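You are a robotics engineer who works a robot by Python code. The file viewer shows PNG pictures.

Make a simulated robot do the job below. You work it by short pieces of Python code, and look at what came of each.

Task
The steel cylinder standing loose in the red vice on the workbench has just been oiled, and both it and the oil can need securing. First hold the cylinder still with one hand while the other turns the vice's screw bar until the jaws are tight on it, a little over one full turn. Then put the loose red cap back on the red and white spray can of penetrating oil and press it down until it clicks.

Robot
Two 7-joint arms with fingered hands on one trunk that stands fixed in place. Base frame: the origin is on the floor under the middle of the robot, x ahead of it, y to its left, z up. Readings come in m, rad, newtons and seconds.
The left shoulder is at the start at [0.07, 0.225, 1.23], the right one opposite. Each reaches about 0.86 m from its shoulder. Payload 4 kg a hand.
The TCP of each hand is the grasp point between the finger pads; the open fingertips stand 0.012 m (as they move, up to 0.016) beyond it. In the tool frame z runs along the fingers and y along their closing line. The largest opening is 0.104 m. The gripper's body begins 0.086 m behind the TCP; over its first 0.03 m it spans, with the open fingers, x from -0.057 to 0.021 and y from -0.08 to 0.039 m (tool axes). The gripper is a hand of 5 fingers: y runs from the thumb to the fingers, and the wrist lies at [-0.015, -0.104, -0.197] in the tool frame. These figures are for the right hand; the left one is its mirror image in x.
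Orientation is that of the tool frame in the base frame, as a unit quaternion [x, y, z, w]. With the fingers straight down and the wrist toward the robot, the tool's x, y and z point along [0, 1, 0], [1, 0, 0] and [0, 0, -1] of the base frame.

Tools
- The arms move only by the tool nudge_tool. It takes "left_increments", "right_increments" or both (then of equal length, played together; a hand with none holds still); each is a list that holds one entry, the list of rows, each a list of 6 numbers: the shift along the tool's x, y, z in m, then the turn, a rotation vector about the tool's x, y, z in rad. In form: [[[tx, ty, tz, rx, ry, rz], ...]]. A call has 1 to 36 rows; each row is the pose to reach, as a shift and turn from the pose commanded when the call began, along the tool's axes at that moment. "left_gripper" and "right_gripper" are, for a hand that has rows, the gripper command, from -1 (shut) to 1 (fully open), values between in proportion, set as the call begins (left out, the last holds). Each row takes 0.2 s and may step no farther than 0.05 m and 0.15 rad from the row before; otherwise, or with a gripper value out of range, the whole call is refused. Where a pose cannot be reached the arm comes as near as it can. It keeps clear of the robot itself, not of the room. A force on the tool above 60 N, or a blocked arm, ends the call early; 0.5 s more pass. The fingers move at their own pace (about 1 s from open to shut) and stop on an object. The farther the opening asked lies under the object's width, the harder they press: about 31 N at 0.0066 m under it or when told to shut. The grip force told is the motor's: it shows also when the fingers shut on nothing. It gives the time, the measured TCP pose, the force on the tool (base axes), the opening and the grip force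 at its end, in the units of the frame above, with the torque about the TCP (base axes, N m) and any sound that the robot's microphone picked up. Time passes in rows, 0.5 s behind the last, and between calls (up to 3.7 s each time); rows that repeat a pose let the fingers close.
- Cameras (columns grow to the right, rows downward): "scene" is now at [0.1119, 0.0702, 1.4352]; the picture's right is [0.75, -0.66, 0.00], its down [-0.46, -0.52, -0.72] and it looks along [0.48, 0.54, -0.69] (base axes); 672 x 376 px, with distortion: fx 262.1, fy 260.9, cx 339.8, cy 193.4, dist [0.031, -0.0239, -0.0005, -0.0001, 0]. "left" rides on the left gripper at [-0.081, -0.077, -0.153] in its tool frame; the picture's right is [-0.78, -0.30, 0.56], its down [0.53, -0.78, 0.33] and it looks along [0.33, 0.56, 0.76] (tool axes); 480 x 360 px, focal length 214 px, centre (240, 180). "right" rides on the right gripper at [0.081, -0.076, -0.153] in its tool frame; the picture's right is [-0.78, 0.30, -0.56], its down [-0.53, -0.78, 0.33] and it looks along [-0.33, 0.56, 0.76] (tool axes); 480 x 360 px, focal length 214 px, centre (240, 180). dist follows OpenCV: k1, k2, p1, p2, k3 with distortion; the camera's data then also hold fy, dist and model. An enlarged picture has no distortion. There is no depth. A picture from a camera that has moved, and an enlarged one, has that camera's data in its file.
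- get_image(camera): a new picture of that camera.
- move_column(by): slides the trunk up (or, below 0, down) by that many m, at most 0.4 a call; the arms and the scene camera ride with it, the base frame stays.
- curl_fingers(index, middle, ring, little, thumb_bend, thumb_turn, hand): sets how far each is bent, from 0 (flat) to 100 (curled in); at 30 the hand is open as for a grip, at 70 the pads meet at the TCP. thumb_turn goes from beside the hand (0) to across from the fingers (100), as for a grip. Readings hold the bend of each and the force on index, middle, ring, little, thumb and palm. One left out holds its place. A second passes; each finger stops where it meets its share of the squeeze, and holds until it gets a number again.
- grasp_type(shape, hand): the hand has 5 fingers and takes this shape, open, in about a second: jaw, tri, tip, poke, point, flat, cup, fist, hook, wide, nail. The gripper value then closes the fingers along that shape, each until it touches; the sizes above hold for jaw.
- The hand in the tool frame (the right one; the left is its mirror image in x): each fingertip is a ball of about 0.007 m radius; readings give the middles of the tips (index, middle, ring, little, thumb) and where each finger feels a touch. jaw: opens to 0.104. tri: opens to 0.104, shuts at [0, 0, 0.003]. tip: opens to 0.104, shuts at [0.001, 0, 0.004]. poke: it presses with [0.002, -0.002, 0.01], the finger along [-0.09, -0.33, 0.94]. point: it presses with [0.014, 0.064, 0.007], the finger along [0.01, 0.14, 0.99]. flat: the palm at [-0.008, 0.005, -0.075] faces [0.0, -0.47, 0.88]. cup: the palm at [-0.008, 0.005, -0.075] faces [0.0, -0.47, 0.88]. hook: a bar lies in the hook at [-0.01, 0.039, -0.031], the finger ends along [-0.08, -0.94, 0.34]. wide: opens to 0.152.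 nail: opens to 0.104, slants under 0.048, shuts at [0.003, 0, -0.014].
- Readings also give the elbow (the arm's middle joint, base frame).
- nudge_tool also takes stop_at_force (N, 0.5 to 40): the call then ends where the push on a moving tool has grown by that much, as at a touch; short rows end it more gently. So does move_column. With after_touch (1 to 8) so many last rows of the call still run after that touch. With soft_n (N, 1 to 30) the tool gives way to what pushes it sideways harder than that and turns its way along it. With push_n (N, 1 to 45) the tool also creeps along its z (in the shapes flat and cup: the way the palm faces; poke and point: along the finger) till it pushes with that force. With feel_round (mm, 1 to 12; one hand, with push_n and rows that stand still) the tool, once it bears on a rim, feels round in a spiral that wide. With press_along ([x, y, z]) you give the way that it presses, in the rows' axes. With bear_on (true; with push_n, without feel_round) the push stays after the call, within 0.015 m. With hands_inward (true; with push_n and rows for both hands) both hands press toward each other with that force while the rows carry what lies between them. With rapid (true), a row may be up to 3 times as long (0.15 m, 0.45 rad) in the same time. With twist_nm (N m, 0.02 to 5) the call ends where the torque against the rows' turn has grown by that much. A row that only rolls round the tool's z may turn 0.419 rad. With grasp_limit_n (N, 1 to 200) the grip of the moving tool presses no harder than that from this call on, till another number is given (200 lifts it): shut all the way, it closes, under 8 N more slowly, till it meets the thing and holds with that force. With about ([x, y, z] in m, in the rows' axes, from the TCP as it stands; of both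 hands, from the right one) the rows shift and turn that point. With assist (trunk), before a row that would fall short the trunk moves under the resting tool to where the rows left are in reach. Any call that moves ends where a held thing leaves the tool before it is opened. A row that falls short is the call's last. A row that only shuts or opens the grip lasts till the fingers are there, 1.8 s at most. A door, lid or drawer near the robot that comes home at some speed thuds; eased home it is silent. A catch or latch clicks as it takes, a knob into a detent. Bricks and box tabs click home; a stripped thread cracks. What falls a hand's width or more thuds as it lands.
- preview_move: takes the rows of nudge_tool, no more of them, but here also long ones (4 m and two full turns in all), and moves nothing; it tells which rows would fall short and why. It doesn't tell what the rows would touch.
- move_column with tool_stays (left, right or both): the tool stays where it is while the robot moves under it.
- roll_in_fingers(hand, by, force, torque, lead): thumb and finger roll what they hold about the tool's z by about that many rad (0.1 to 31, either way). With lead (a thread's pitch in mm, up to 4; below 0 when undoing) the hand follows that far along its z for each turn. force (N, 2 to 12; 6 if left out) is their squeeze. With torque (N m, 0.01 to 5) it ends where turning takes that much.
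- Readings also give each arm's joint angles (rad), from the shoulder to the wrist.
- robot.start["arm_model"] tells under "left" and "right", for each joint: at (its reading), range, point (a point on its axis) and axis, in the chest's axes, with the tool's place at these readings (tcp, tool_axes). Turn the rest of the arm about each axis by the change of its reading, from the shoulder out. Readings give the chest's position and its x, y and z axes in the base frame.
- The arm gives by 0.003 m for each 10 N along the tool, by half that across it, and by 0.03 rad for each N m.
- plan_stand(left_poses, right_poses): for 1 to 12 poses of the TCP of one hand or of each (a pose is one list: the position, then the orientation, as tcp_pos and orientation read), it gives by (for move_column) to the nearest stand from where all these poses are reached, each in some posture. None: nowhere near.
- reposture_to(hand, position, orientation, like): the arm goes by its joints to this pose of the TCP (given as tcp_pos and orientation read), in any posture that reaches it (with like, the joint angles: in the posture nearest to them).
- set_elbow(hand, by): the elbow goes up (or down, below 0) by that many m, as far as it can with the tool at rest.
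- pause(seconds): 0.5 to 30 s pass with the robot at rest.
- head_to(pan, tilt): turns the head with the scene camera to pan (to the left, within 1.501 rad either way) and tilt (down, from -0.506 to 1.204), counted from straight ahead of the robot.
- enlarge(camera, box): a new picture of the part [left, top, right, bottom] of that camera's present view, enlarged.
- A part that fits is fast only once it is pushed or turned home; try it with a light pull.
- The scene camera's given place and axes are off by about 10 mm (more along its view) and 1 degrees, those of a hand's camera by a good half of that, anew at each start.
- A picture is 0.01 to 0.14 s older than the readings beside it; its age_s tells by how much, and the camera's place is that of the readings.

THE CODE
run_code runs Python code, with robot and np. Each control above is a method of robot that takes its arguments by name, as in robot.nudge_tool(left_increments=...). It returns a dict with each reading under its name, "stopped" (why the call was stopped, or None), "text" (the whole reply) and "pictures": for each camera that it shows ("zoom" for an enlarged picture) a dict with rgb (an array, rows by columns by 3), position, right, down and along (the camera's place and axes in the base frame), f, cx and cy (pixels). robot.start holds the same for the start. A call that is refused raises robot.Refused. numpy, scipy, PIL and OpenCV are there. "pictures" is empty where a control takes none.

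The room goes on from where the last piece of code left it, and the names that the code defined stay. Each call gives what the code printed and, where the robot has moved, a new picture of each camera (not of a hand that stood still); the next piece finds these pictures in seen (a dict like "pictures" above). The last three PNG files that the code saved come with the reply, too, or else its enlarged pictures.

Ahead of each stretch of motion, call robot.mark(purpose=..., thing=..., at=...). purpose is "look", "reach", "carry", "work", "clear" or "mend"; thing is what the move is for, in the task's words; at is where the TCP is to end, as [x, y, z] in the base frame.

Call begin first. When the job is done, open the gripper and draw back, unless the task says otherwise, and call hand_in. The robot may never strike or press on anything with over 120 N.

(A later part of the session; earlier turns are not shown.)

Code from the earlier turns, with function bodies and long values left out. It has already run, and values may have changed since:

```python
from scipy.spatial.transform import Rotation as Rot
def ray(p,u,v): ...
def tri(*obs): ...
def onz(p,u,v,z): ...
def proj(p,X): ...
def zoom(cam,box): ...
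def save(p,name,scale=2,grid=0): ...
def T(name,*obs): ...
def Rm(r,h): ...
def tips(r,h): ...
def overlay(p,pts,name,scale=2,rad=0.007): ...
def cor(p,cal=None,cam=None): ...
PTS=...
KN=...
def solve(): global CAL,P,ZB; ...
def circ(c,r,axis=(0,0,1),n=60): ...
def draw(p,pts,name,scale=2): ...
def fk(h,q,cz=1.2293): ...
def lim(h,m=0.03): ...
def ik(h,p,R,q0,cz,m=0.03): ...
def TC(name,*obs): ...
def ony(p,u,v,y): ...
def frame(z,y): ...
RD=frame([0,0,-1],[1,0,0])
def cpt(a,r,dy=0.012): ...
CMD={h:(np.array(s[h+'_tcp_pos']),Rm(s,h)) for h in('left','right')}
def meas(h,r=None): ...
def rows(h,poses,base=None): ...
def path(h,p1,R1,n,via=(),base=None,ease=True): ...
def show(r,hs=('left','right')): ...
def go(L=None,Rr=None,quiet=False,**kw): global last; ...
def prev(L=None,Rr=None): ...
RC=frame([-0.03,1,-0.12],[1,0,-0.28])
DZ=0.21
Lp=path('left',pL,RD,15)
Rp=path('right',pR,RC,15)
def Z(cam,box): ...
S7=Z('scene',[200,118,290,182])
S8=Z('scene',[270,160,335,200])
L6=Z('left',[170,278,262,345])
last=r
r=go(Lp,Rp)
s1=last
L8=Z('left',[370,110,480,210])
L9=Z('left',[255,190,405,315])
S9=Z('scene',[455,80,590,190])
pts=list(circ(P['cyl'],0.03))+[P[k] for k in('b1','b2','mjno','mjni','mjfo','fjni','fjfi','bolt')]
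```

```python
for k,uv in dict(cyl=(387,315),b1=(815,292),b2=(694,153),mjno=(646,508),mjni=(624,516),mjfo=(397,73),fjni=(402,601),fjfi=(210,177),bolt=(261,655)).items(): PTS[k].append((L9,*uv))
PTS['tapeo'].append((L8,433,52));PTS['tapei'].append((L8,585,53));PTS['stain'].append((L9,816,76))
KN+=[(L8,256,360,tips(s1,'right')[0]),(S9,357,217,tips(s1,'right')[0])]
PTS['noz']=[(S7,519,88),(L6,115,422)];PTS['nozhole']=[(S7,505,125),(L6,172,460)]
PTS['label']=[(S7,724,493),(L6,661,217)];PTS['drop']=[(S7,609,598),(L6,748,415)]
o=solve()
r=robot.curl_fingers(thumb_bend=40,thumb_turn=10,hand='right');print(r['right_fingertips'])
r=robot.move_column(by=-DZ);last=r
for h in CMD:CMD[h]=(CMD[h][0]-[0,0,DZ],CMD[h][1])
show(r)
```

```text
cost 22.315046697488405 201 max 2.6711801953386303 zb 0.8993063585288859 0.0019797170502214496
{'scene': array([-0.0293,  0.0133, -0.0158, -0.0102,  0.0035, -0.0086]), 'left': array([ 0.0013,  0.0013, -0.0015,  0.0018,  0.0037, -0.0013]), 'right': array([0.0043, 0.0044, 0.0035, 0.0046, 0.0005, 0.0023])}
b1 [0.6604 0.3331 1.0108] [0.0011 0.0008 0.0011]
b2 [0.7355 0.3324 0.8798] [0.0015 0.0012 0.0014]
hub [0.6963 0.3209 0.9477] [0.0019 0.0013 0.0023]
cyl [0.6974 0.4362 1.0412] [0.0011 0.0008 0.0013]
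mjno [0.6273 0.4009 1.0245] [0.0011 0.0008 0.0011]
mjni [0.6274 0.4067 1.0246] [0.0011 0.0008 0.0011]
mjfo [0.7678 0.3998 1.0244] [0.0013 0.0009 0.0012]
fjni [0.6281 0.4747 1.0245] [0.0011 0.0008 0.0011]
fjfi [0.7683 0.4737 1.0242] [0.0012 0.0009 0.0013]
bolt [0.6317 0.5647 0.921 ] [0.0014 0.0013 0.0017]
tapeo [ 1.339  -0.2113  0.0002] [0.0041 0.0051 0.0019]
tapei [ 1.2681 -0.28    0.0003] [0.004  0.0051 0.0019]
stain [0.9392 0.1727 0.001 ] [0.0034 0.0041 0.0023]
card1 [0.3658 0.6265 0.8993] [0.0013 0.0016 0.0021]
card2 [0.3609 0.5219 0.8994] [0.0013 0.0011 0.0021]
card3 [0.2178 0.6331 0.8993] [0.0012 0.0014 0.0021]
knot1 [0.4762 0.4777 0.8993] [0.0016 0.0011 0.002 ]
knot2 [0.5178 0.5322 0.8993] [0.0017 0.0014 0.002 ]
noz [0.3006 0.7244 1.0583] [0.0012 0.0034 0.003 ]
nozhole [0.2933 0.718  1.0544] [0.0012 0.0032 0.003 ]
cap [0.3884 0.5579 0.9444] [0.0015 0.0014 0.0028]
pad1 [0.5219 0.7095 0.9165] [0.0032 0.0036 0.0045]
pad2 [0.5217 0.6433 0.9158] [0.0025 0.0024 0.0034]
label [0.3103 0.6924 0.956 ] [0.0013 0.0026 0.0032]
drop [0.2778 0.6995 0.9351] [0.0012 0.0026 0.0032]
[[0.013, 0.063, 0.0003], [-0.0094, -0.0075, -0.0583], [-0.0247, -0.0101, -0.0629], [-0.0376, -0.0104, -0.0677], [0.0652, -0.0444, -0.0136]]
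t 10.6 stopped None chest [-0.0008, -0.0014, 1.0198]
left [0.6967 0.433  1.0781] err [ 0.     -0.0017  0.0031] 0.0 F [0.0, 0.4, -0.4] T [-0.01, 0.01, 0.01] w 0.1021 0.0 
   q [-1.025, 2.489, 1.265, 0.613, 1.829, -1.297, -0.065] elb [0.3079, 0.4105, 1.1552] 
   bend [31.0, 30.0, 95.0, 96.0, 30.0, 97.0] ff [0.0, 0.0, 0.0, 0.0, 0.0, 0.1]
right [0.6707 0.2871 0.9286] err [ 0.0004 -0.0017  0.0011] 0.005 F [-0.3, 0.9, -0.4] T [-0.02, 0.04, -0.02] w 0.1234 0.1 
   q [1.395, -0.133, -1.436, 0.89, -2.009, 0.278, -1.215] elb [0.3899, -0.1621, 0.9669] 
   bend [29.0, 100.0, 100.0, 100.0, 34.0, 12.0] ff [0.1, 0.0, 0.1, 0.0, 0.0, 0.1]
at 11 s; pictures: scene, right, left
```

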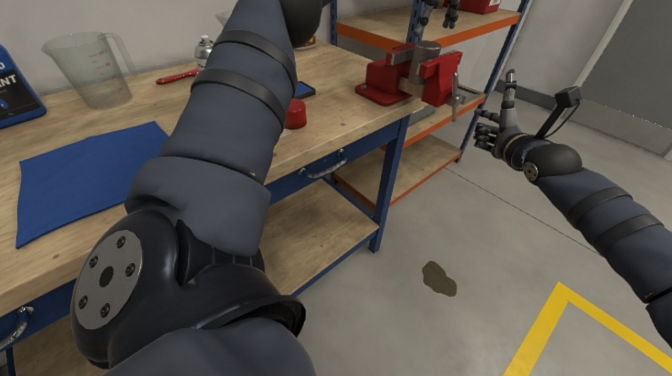

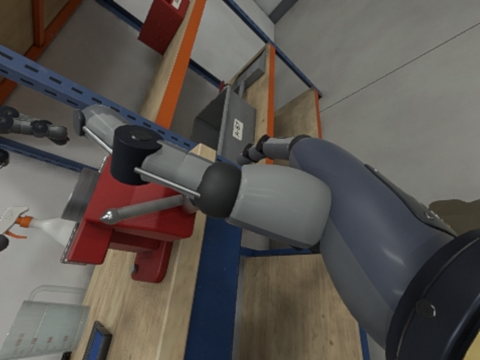

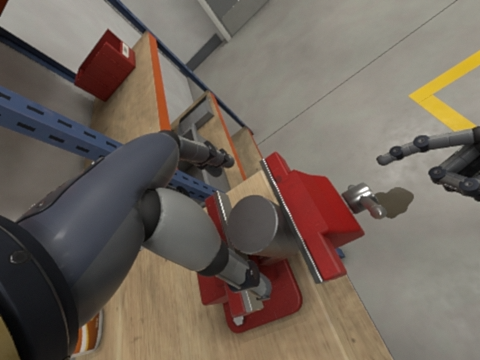

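```python
r=robot.curl_fingers(thumb_bend=0,thumb_turn=0,hand='right');last=r;print(r['right_fingertips'])
TP=np.array(r['right_fingertips'][0])
print('tips rel. index (base)',(np.array(r['right_fingertips'])-TP)@RC.T)
HUB=np.array([0.6978,0.3327,0.9457]);CYL=P['cyl'].copy()
for h in CMD:CMD[h]=((CMD[h][0]+2*meas(h)[0])/3,CMD[h][1])
Lp=path('left',np.array([CYL[0],CYL[1]-0.001,1.028]),RD,6)
Rp=path('right',cpt(np.radians(121),0.044,0.006)-RC@TP,RC,6)
prev(Lp,Rp)
```

```text
[[0.013, 0.063, 0.0003], [-0.0094, -0.0075, -0.0583], [-0.0247, -0.0101, -0.0629], [-0.0376, -0.0104, -0.0677], [0.1065, -0.0451, -0.0882]]
tips rel. index (base) [[ 0.      0.      0.    ]
 [-0.0721 -0.0607  0.0046]
 [-0.0786 -0.0671 -0.0088]
 [-0.0822 -0.0734 -0.0205]
 [-0.0765 -0.076   0.129 ]]
every row is in reach
left fingertips at the last pose, as now bent (base frame): [[0.756, 0.427, 1.025], [0.757, 0.444, 1.024], [0.691, 0.46, 1.083], [0.69, 0.471, 1.09], [0.638, 0.435, 1.026]]
right fingertips at the last pose, as now bent (base frame): [[0.735, 0.338, 0.925], [0.664, 0.278, 0.927], [0.657, 0.271, 0.914], [0.654, 0.265, 0.904], [0.659, 0.262, 1.053]]
at 11 s; pictures: scene, right
```

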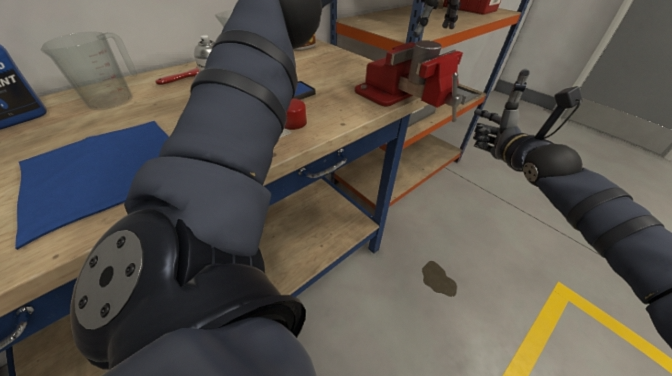

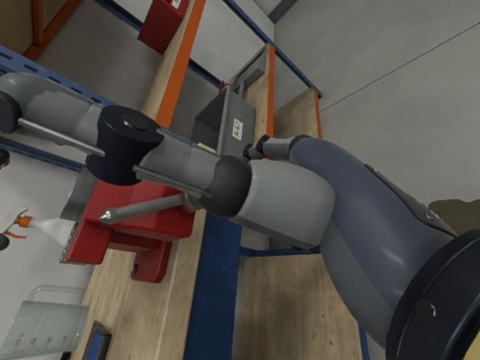

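```python
robot.mark(purpose='reach',thing="steel cylinder (left hand) and the vice's screw bar (right hand)",at=[0.697,0.435,1.028])
r=go(Lp,Rp,left_gripper=0.6)
if not r['stopped']:
    r=go([CMD['left']],None,left_gripper=-1,grasp_limit_n=16)
    print(tips(r,'left'),tips(r,'right')[0])
    L10=Z('left',[190,130,420,310]);S10=Z('scene',[370,10,520,135]);save(L10,'a.png');save(S10,'b.png')
```

```text
t 13.0 stopped None chest [-0.0004, -0.0012, 1.0197]
left [0.6993 0.4337 1.0283] err [ 0.0019 -0.0015  0.0003] 0.0 F [0.2, 0.5, 0.4] T [0.04, 0.03, -0.01] w 0.0822 0.1 
   q [-1.065, 2.393, 1.236, 0.798, 1.805, -1.194, 0.021] elb [0.2977, 0.4377, 1.1367] 
   bend [38.0, 38.0, 95.0, 96.0, 39.0, 98.0] ff [0.1, 0.1, 0.0, 0.0, 0.1, 0.0]
right [0.6706 0.3375 0.9277] err [-0.0008  0.0005  0.0001] 0.005 F [0.6, -0.4, 0.2] T [0.02, -0.04, 0.01] w 0.1535 0.0 
   q [1.41, -0.333, -1.431, 0.616, -1.756, 0.246, -1.485] elb [0.3702, -0.098, 0.975] 
   bend [29.0, 100.0, 100.0, 100.0, 0.0, 5.0] ff [0.0, 0.0, 0.0, 0.0, 0.0, 0.0]
  > left joints allow a turn about the tool's z of: [0.349, -0.873]
  > right joints allow a turn about the tool's z of: [0.175, -0.349]
t 14.7 stopped None chest [-0.0003, -0.0013, 1.0197]
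left [0.6997 0.4336 1.0278] err [ 0.0023 -0.0016 -0.0002] 0.003 F [-0.2, -1.4, -0.4] T [0.01, 0.01, 0.02] w 0.0538 16.4 
   q [-1.066, 2.393, 1.236, 0.798, 1.806, -1.194, 0.021] elb [0.2977, 0.4377, 1.1367] 
   bend [50.0, 48.0, 95.0, 97.0, 50.0, 100.0] ff [2.3, 2.5, 0.1, 0.1, 4.9, 0.1]
right [0.6711 0.337  0.9276] err [-0.0003 -0.     -0.    ] 0.005 F [0.6, -0.4, -1.1] T [0.02, 0.04, -0.01] w 0.1535 0.0 
   q [1.41, -0.332, -1.433, 0.614, -1.758, 0.246, -1.482] elb [0.3735, -0.0971, 0.9748] 
   bend [29.0, 100.0, 100.0, 100.0, 0.0, 5.0] ff [0.0, 0.1, 0.1, 0.0, 0.0, 0.0]
  > left joints allow a turn about the tool's z of: [0.349, -0.873]
[[0.7324 0.4247 1.0237]
 [0.7358 0.442  1.0234]
 [0.6926 0.459  1.0842]
 [0.6913 0.471  1.0902]
 [0.6654 0.4337 1.0254]] [0.7353 0.3385 0.9233]
at 15 s; pictures: scene, right, left, a.png, b.png
```

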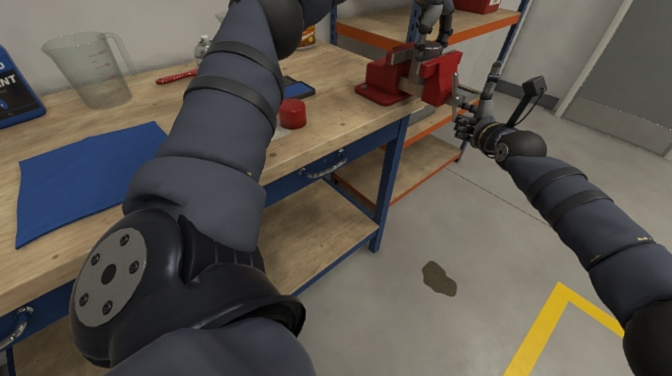

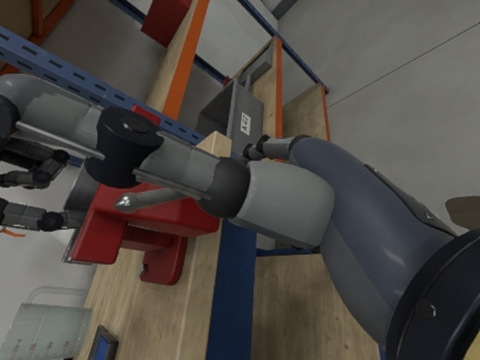

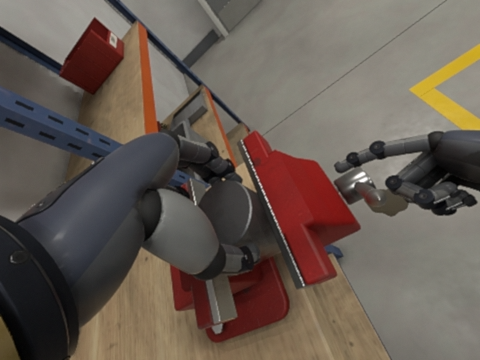

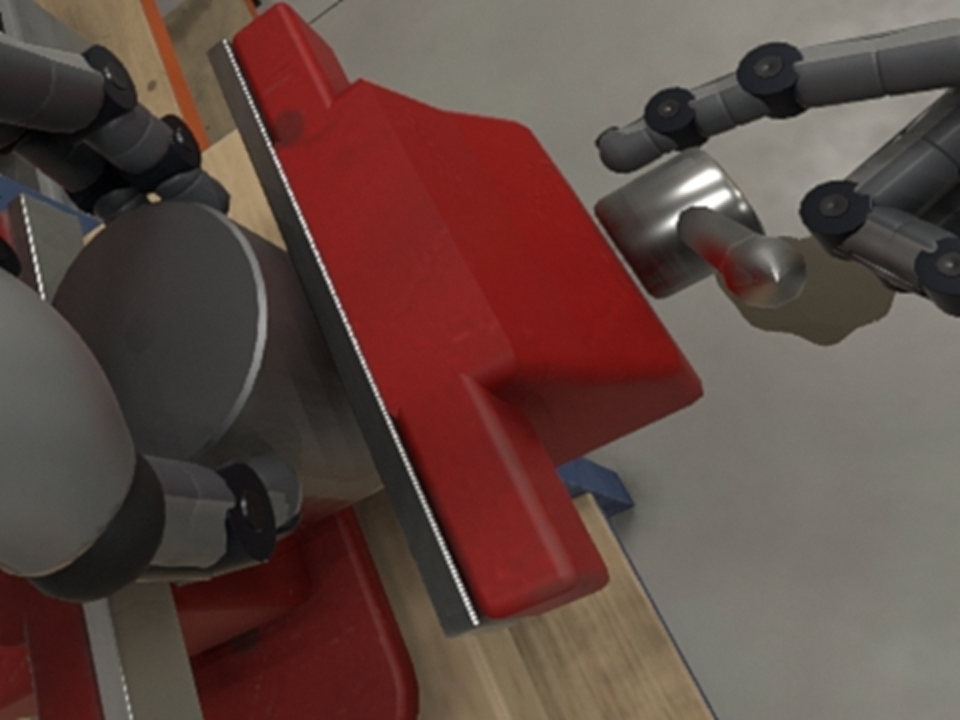

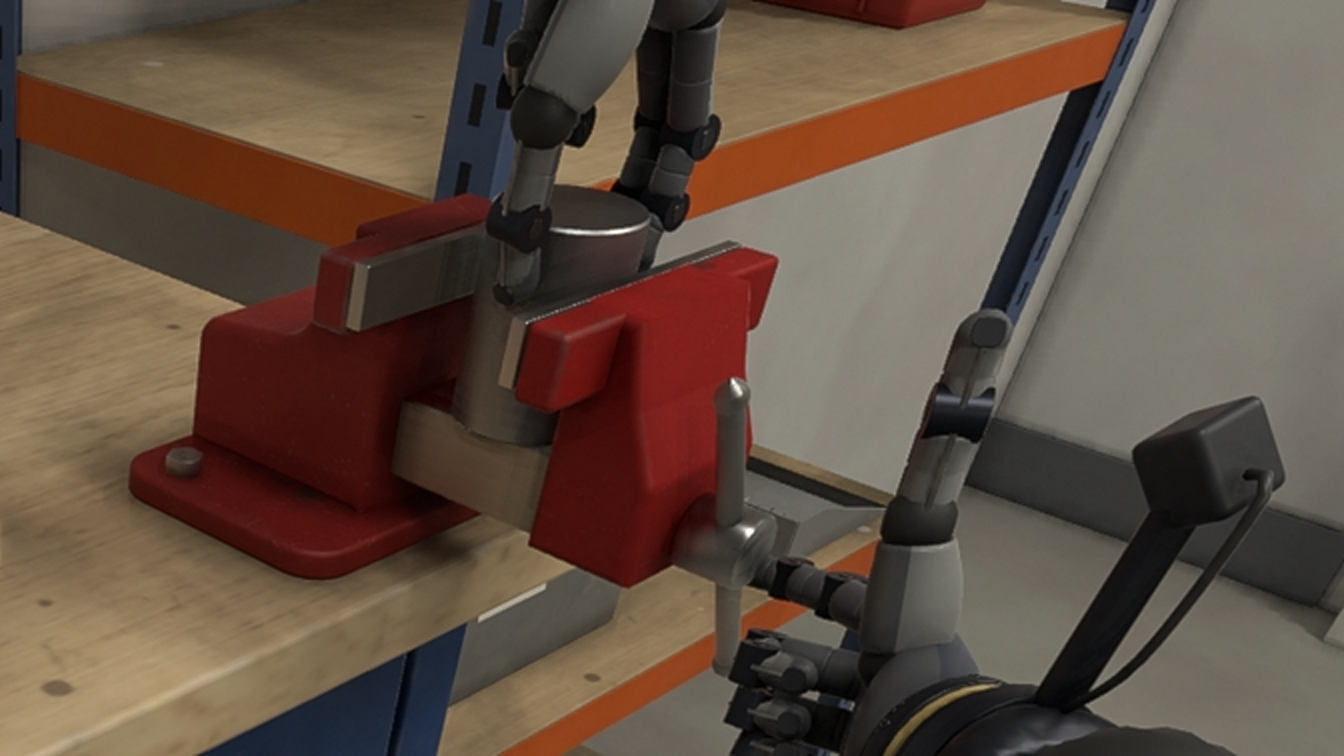

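```python
PL0=CMD['left'][0].copy()
PITCH=0.006
def rad_(a): return 0.051-0.009*np.sin(np.radians(a))
def adv(a): return max(0,a-134)/360*PITCH
def crank(angs,dy=0.008,lf=0.9):
    Rp=[(cpt(np.radians(a),rad_(a),dy+adv(a))-RC@TP,RC) for a in angs]
    Lp=[(PL0+[0,lf*adv(a),0],RD) for a in angs]
    return Lp,Rp
angs=[128,138,151,166,182,198,214,230,246,260,270]
Lp,Rp=crank(angs)
robot.mark(purpose='work',thing="the vice's screw bar, turned while the left hand holds the steel cylinder",at=list(map(float,Rp[-1][0])))
r=go(Lp,Rp)
print(tips(r,'right')[0],r['right_fingertips'][0])
L11=Z('left',[190,130,420,310]);S11=Z('scene',[370,10,520,135]);save(L11,'a.png');save(S11,'b.png')
```

```text
t 17.3 stopped None chest [-0.0001, -0.0005, 1.0203]
left [0.6988 0.4373 1.0277] err [ 0.0014  0.0001 -0.0003] 0.0 F [1.3, -1.5, 1.5] T [-0.02, 0.01, -0.03] w 0.0508 16.4 
   q [-1.066, 2.393, 1.237, 0.789, 1.808, -1.196, 0.012] elb [0.2965, 0.4353, 1.1377] 
   bend [51.0, 48.0, 100.0, 100.0, 52.0, 100.0] ff [7.8, 8.1, 0.0, 0.1, 14.3, 0.1]
right [0.5725 0.3438 0.9488] err [-0.0012  0.0025 -0.0015] 0.01 F [-0.3, -0.8, -1.6] T [-0.01, 0.05, -0.02] w 0.1547 0.8 
   q [1.436, -0.159, -1.499, 1.215, -2.649, 0.51, -0.454] elb [0.3903, -0.1545, 0.9759] 
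   bend [28.0, 100.0, 100.0, 100.0, 0.0, 5.0] ff [1.4, 0.1, 0.0, 0.0, 0.0, 0.0]
  > left joints allow a turn about the tool's z of: [0.349, -0.873]
  > right joints allow a turn about the tool's z of: [1.047, -0.175]
[0.6377 0.3445 0.9433] [0.0127, 0.0642, -0.0001]
at 17 s; pictures: scene, right, left, a.png, b.png
```

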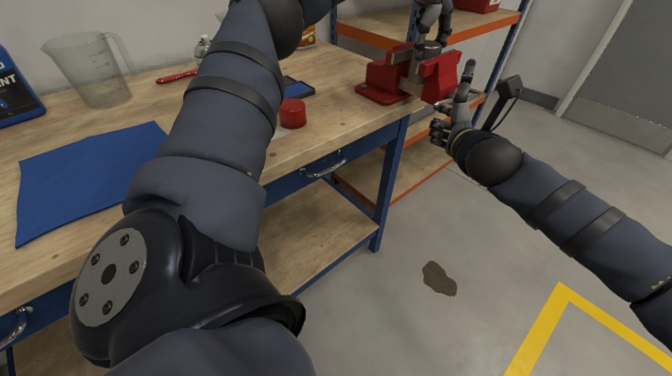

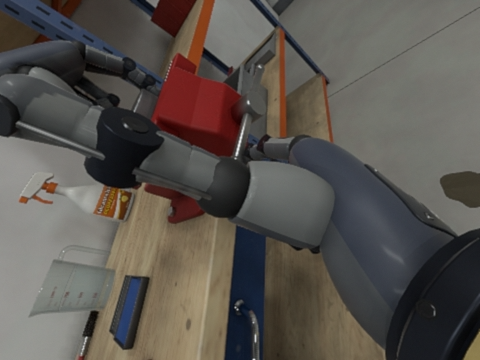

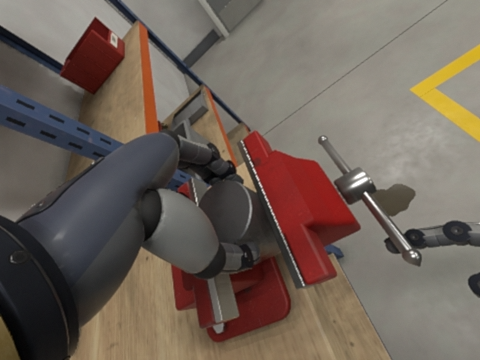

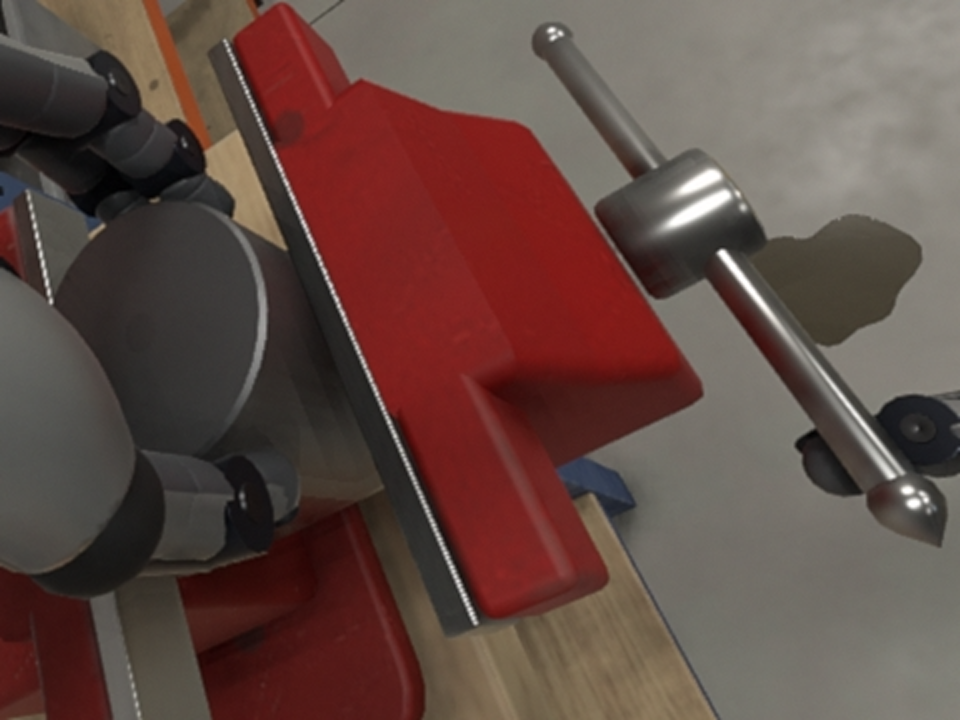

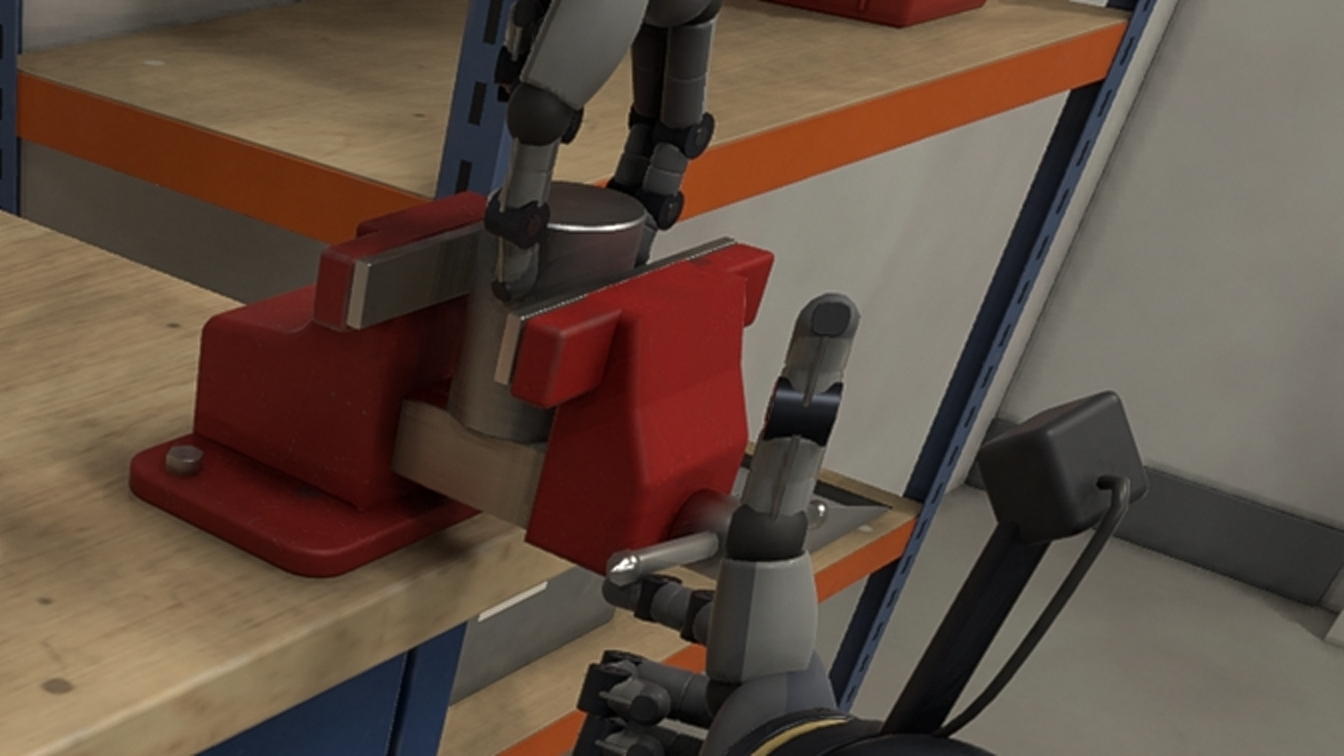

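```python
angs=[279,292,307,323,339,355,372,389,406,423,440,457,473,487,497]
Lp,Rp=crank(angs,dy=0.007)
pv=prev(Lp,Rp)
if pv['text'].startswith('every row'):
    robot.mark(purpose='work',thing="the vice's screw bar, turned while the left hand holds the steel cylinder",at=list(map(float,Rp[-1][0])))
    r=go(Lp,Rp)
    print(tips(r,'right')[0],r['right_fingertips'][0])
    L12=Z('left',[190,130,420,310]);S12=Z('scene',[370,10,520,135]);save(L12,'a.png');save(S12,'b.png')
```

```text
right hand would fall short: row 12 (row 12: the arm would meet the robot's body; short by 0.008 m and 0.0 rad; another posture of the arm reaches the last pose; with assist the robot looks for a place from which the rows are in reach)
left fingertips at the last pose, as now bent (base frame): [[0.73, 0.431, 1.024], [0.733, 0.449, 1.024], [0.694, 0.465, 1.094], [0.692, 0.477, 1.099], [0.665, 0.44, 1.025]]
right fingertips at the last pose, as now bent (base frame): [[0.73, 0.344, 0.913], [0.657, 0.285, 0.917], [0.65, 0.278, 0.904], [0.647, 0.272, 0.893], [0.651, 0.268, 1.043]]
at 17 s; pictures: scene
```

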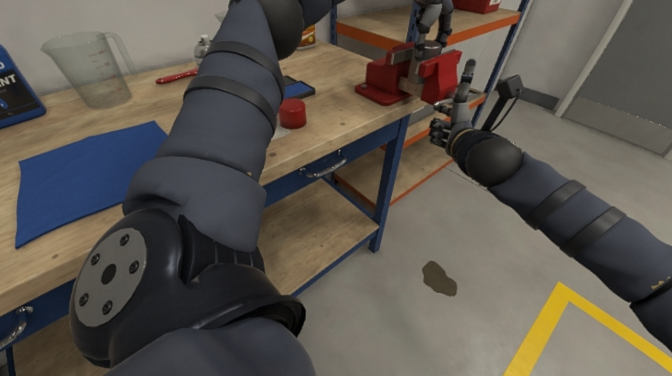

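```python
def rad_(a): return 0.047-0.0135*np.sin(np.radians(a))
angs=[279,292,307,323,339,356,374,393,413,433,453,471,485,494]
Lp,Rp=crank(angs,dy=0.006)
pv=prev(Lp,Rp)
if pv['text'].startswith('every row'):
    robot.mark(purpose='work',thing="the vice's screw bar, turned while the left hand holds the steel cylinder",at=list(map(float,Rp[-1][0])))
    r=go(Lp,Rp)
    print(tips(r,'right')[0],r['right_fingertips'][0])
    L12=Z('left',[190,130,420,310]);S12=Z('scene',[370,10,520,135]);save(L12,'a.png');save(S12,'b.png')
```

```text
every row is in reach
left fingertips at the last pose, as now bent (base frame): [[0.73, 0.431, 1.024], [0.733, 0.449, 1.024], [0.694, 0.465, 1.094], [0.692, 0.477, 1.099], [0.665, 0.44, 1.025]]
right fingertips at the last pose, as now bent (base frame): [[0.726, 0.342, 0.92], [0.653, 0.284, 0.924], [0.646, 0.277, 0.911], [0.643, 0.271, 0.9], [0.647, 0.267, 1.05]]
t 20.6 stopped None chest [-0.0004, -0.0004, 1.0203]
left [0.6979 0.4406 1.0287] err [0.0005 0.     0.0007] 0.002 F [0.8, 0.3, 0.8] T [-0.05, -0.03, 0.03] w 0.0504 15.4 
   q [-1.07, 2.388, 1.248, 0.785, 1.801, -1.199, 0.005] elb [0.2953, 0.4371, 1.1367] 
   bend [50.0, 48.0, 100.0, 100.0, 52.0, 100.0] ff [7.5, 8.3, 0.1, 0.1, 14.8, 0.1]
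right [0.6619 0.3416 0.9272] err [ 0.0014 -0.0014  0.0028] 0.017 F [1.8, 0.5, 2.1] T [0.01, -0.18, 0.0] w 0.1528 2.0 
   q [1.482, -0.321, -1.637, 0.665, -1.827, 0.166, -1.194] elb [0.3732, -0.1032, 0.9949] 
   bend [28.0, 100.0, 100.0, 100.0, 0.0, 5.0] ff [2.7, 0.0, 0.0, 0.1, 0.0, 0.0]
  > left joints allow a turn about the tool's z of: [0.349, -0.873]
  > right joints allow a turn about the tool's z of: [0.175, -0.349]
[0.7273 0.3423 0.9259] [0.0154, 0.0636, -0.0007]
at 21 s; pictures: scene, right, left, a.png, b.png
```

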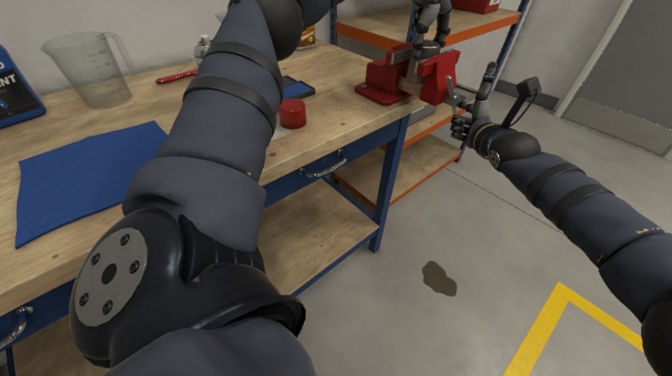

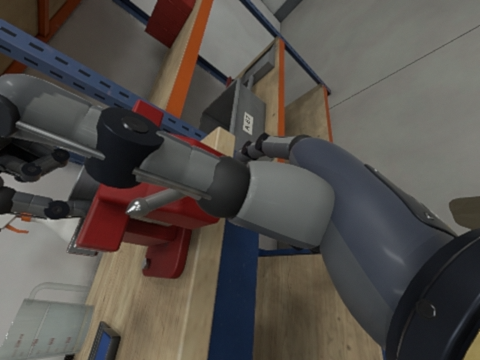

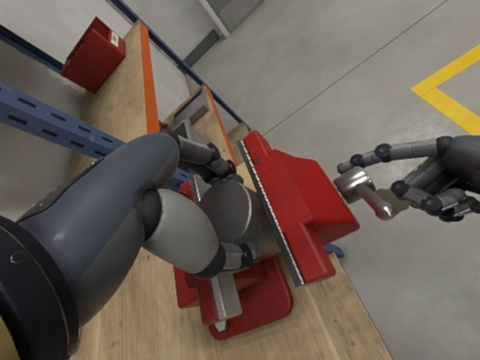

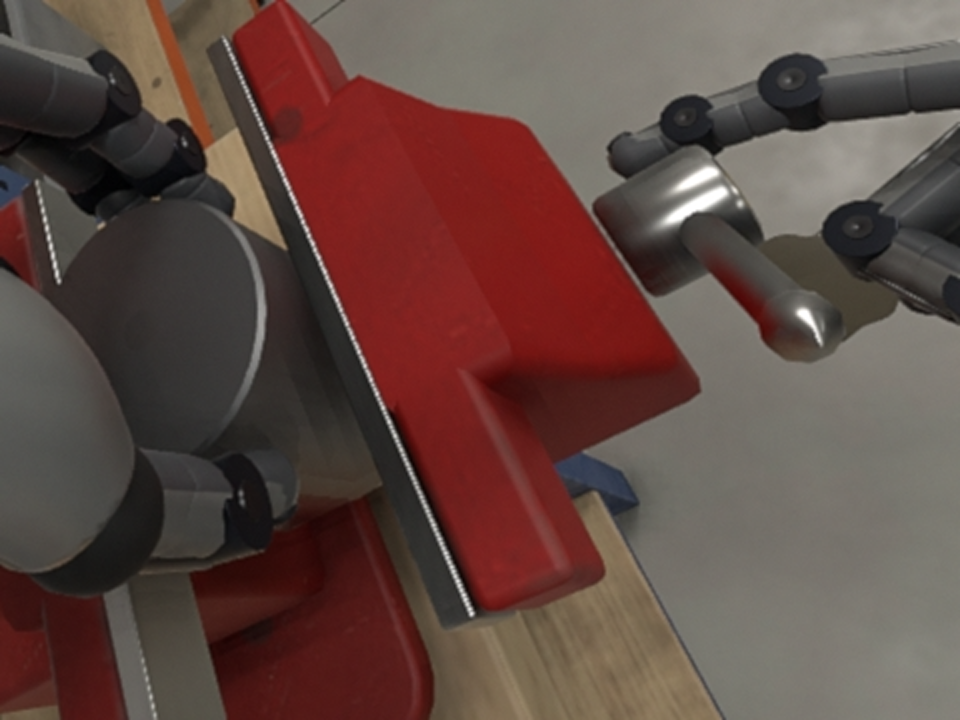

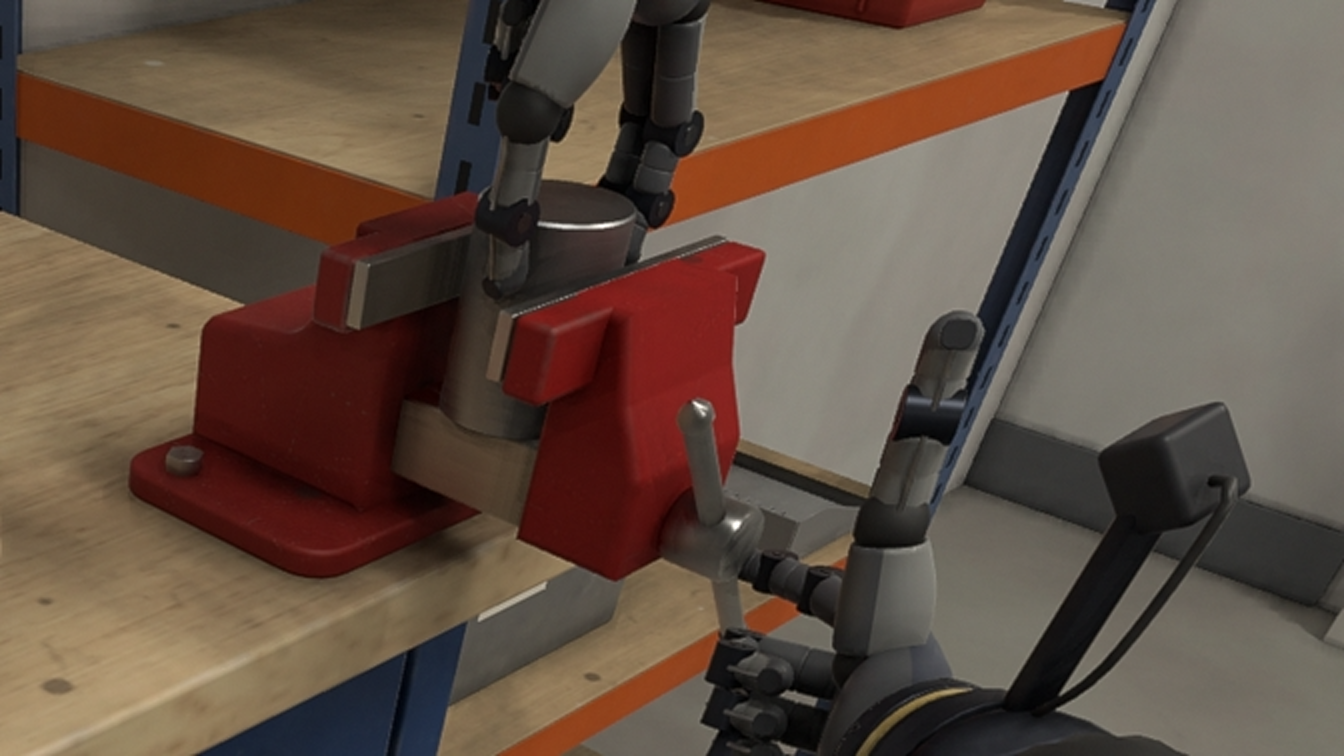

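```python
q=cor(S12)
print('mj near outer',onz(q,513/2,314/2,1.0245),'before',onz(cor(S10),527/2,321/2,1.0245),'fj',onz(q,368/2,264/2,1.0245))
def rad_(a): return float(np.interp(a,[494,520,550,575],[0.0373,0.046,0.056,0.060]))
def adv(a): return min(max(0,a-134)/360*PITCH,0.008)
angs=list(np.arange(502,655,8.0))
Lp,Rp=crank(angs,dy=0.008)
pv=prev(Lp,Rp)
if pv['text'].startswith('every row'):
    robot.mark(purpose='work',thing="the vice's screw bar, turned while the left hand holds the steel cylinder",at=list(map(float,Rp[-1][0])))
    r=go(Lp,Rp,stop_at_force=12)
    t=tips(r,'right')[0];d=t-HUB
    print(t,r['right_fingertips'][0],'angle',np.degrees(np.arctan2(d[0],d[2]))%360,'r',np.hypot(d[0],d[2]))
    L13=Z('left',[190,130,420,310]);S13=Z('scene',[370,10,520,135]);save(L13,'a.png');save(S13,'b.png')
```

```text
mj near outer [0.6297 0.4084 1.0245] before [0.6299 0.4023 1.0245] fj [0.6288 0.4756 1.0245]
every row is in reach
left fingertips at the last pose, as now bent (base frame): [[0.73, 0.433, 1.024], [0.734, 0.451, 1.024], [0.694, 0.467, 1.094], [0.692, 0.479, 1.099], [0.665, 0.442, 1.025]]
right fingertips at the last pose, as now bent (base frame): [[0.645, 0.347, 0.973], [0.571, 0.288, 0.974], [0.564, 0.281, 0.961], [0.561, 0.276, 0.95], [0.566, 0.271, 1.1]]
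t 26.1 stopped stopped in row 16 (right hand): the force on the tool changed by as much as was asked; the commanded pose now lies on the row's line, as far along as the tool got chest [0.0015, 0.0008, 1.0187]
left [0.6983 0.4413 1.0282] err [0. 0. 0.] 0.0 F [-0.4, -0.7, -1.1] T [-0.02, -0.02, -0.09] w 0.0497 15.9 
   q [-1.068, 2.393, 1.25, 0.773, 1.806, -1.206, -0.005] elb [0.2952, 0.4358, 1.1378] 
   bend [51.0, 48.0, 100.0, 100.0, 52.0, 100.0] ff [8.1, 8.6, 0.0, 0.1, 15.8, 0.0]
right [0.5799 0.3453 0.9236] err [0. 0. 0.] 0.0 F [3.3, -0.8, -5.2] T [0.0, 0.3, -0.07] w 0.1583 2.8 
   q [1.372, -0.18, -1.473, 1.164, -2.653, 0.497, -0.513] elb [0.3842, -0.1469, 0.9586] 
   bend [24.0, 100.0, 100.0, 100.0, 0.0, 5.0] ff [6.0, 0.0, 0.1, 0.1, 0.1, 0.0]
  > left joints allow a turn about the tool's z of: [0.349, -0.873]
  > right joints allow a turn about the tool's z of: [1.047, -0.175]
  > stopped in row 16 (right hand): the force on the tool changed by as much as was asked; the commanded pose now lies on the row's line, as far along as the tool got
[0.649  0.3424 0.9146] [0.0113, 0.0688, -0.0029] angle 237.46389732525324 r 0.05784004636112709
at 26 s; pictures: scene, right, a.png, b.png
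```

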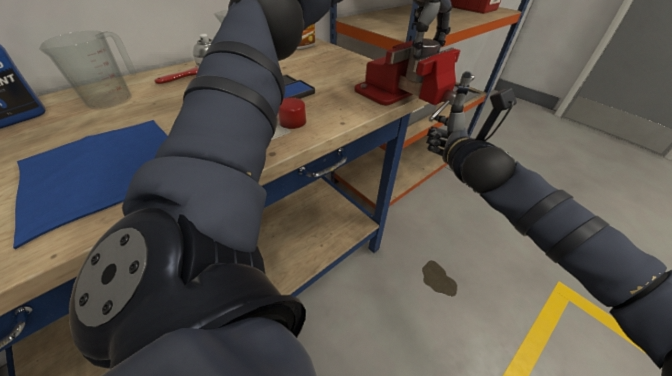

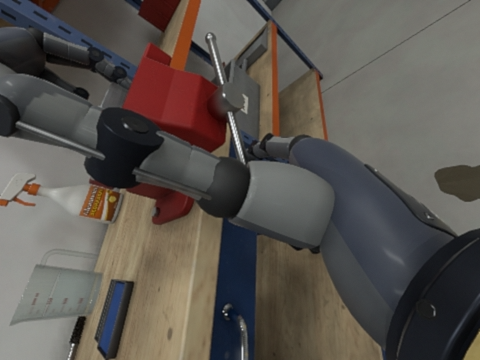

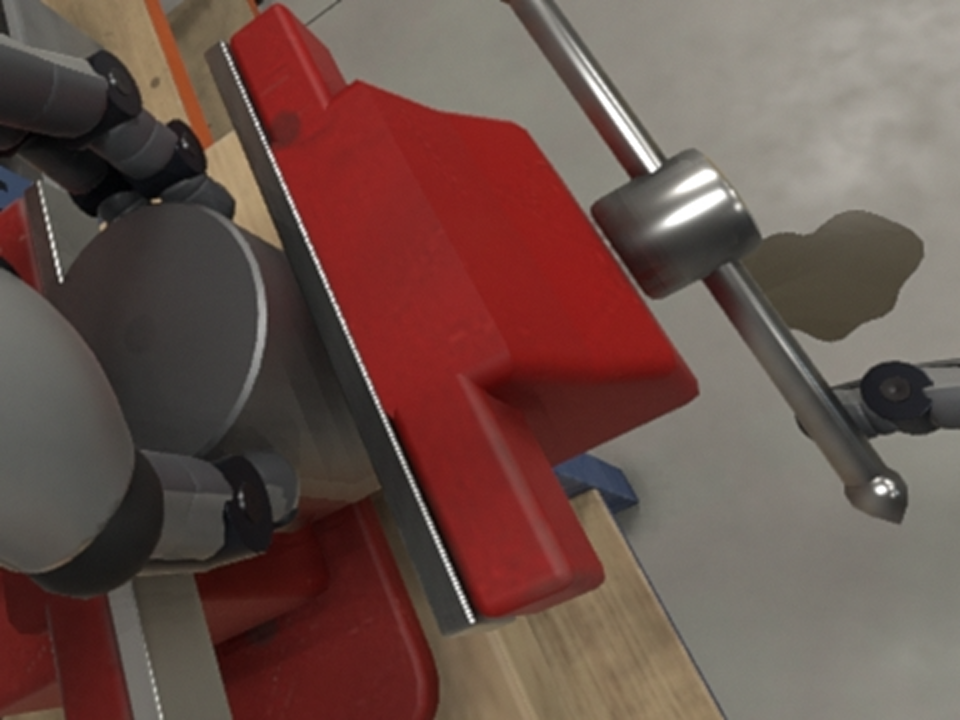

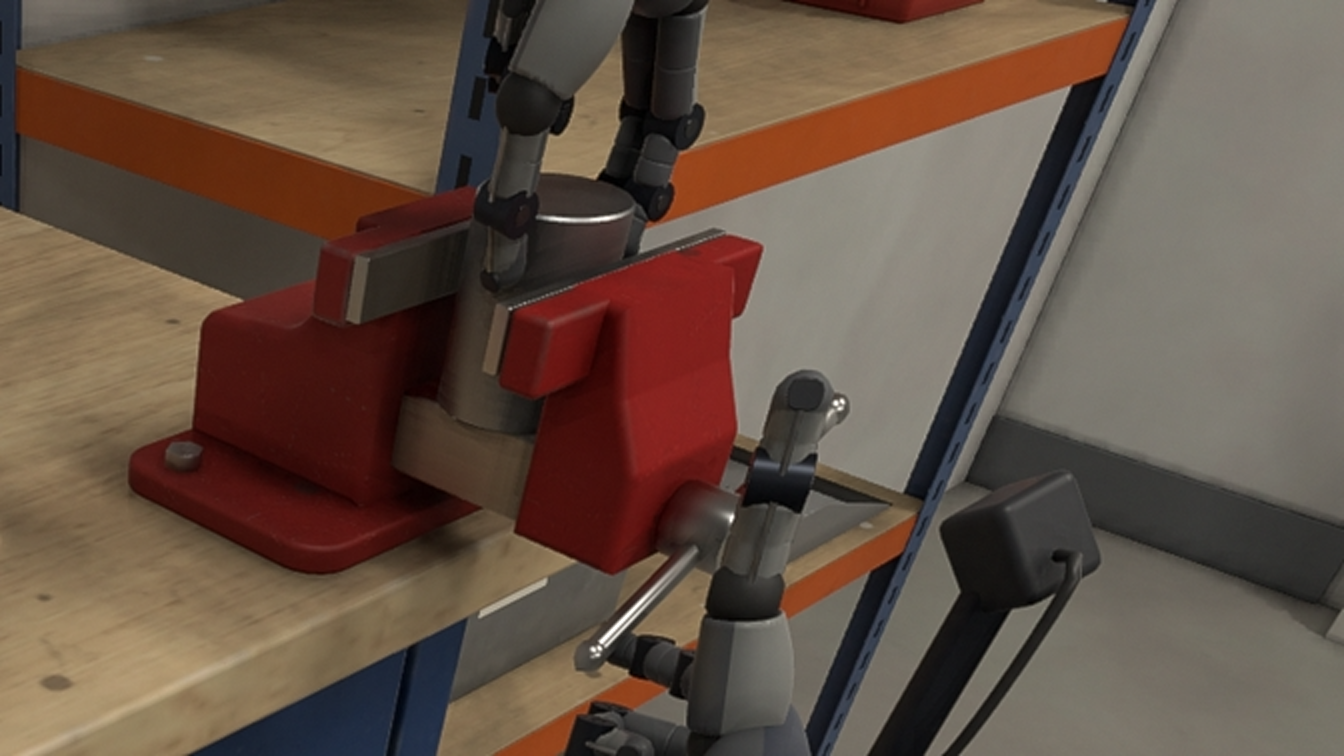

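```python
def bar_angle(p,u,v,y=0.3405):
    X=ony(p,u,v,y);d=X-HUB;return round(float(np.degrees(np.arctan2(d[0],d[2]))%360),1),round(float(np.hypot(d[0],d[2])),4)
print('near ball',bar_angle(S13,592,654),'far ball',bar_angle(S13,836,408))
print(TC('near ball',(S13,592,654),(L13,876,492)))
CM=np.array([0.013,0.057,-0.028])
def cpose(a,r,roll,y=0.3405):
    R=RC@Rot.from_rotvec([0,0,roll]).as_matrix()
    c=cpt(np.radians(a),r,0);c[1]=y
    return c-R@CM,R
for roll in(-0.2,-0.35,-0.5):
    p,R=cpose(234,0.059,roll)
    Rp=path('right',p,R,5)+[cpose(a,0.059,roll) for a in(240,250,260,270,280)]
    print(roll,p);prev(None,Rp)
```

```text
near ball (247.5, 0.074) far ball (67.4, 0.0778)
near ball [0.6302 0.3424 0.9164] [0.0014, 0.0014]
[0.6302 0.3424 0.9164]
-0.2 [0.5915 0.3655 0.899 ]
every row is in reach
right fingertips at the last pose, as now bent (base frame): [[0.647, 0.367, 0.957], [0.573, 0.308, 0.946], [0.569, 0.301, 0.932], [0.569, 0.296, 0.921], [0.54, 0.288, 1.068]]
-0.35 [0.5935 0.3646 0.8906]
right hand would fall short: row 5, 6, 7, 8, 9, 10 (row 5: the arm would meet the robot's body; short by 0.008 m and 0.07 rad; another posture of the arm reaches the last pose; with assist the robot looks for a place from which the rows are in reach)
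right fingertips at the last pose, as now bent (base frame): [[0.647, 0.368, 0.959], [0.576, 0.307, 0.937], [0.575, 0.3, 0.922], [0.577, 0.295, 0.911], [0.527, 0.286, 1.052]]
-0.5 [0.5967 0.3637 0.8825]
right hand would fall short: row 4, 5, 6, 7, 8, 9, 10 (row 4: the arm would meet the robot's body; short by 0.012 m and 0.14 rad; another posture of the arm reaches the last pose; with assist the robot looks for a place from which the rows are in reach)
right fingertips at the last pose, as now bent (base frame): [[0.647, 0.368, 0.961], [0.582, 0.306, 0.928], [0.583, 0.299, 0.913], [0.586, 0.294, 0.902], [0.516, 0.283, 1.035]]
at 26 s; pictures: scene
```

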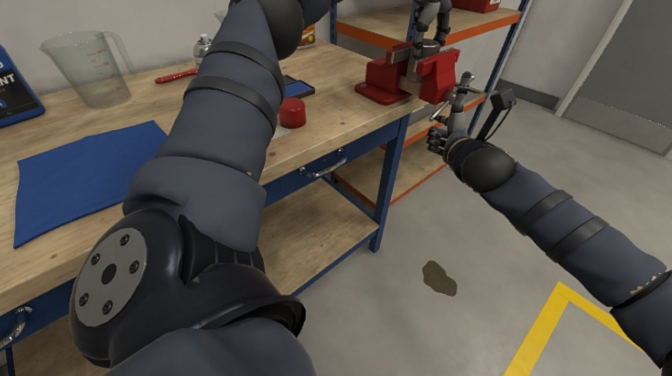

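```python
p,R=cpose(232.5,0.060,-0.17,0.339)
Rp=path('right',p,R,5,ease=False)+[cpose(a,0.060,-0.17,0.339) for a in np.arange(236,283,3.5)]
pv=prev(None,Rp)
if pv['text'].startswith('every row'):
    robot.mark(purpose='work',thing="the vice's screw bar, pushed tight while the left hand holds the steel cylinder",at=list(map(float,Rp[-6][0])))
    r=go(None,Rp,stop_at_force=25)
    print(tips(r,'right')[0],r['right_fingertips'][0])
    L14=Z('left',[190,110,440,310]);S14=Z('scene',[370,10,520,135]);save(L14,'a.png');save(S14,'b.png')
```

```text
every row is in reach
right fingertips at the last pose, as now bent (base frame): [[0.646, 0.366, 0.958], [0.571, 0.306, 0.95], [0.567, 0.299, 0.936], [0.567, 0.294, 0.924], [0.542, 0.287, 1.073]]
t 30.7 stopped stopped in row 19 (right hand): the force on the tool changed by as much as was asked; the commanded pose now lies on the row's line, as far along as the tool got chest [0.0041, 0.0001, 1.0168]
left [0.6981 0.4414 1.0285] err [-0.0002  0.0001  0.0003] 0.012 F [0.4, -1.2, -0.8] T [-0.01, -0.07, -0.22] w 0.0492 16.2 
   q [-1.066, 2.395, 1.255, 0.763, 1.815, -1.216, -0.024] elb [0.2987, 0.4328, 1.1346] 
   bend [51.0, 48.0, 100.0, 100.0, 54.0, 100.0] ff [8.8, 7.6, 0.0, 0.0, 14.3, 0.0]
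right [0.5882 0.3564 0.9225] err [0. 0. 0.] 0.0 F [4.3, -4.6, -13.2] T [0.18, 0.87, -0.21] w 0.1617 7.1 
   q [1.264, -0.232, -1.356, 1.091, -2.806, 0.449, -0.642] elb [0.373, -0.1303, 0.9267] 
   bend [23.0, 100.0, 100.0, 100.0, 0.0, 5.0] ff [14.3, 0.0, 0.0, 0.1, 0.1, 0.0]
  > right joints allow a turn about the tool's z of: [0.873, 0.0]
  > stopped in row 19 (right hand): the force on the tool changed by as much as was asked; the commanded pose now lies on the row's line, as far along as the tool got
[0.6591 0.3522 0.9161] [0.006, 0.0709, -0.0042]
at 31 s; pictures: scene, right, a.png, b.png
```

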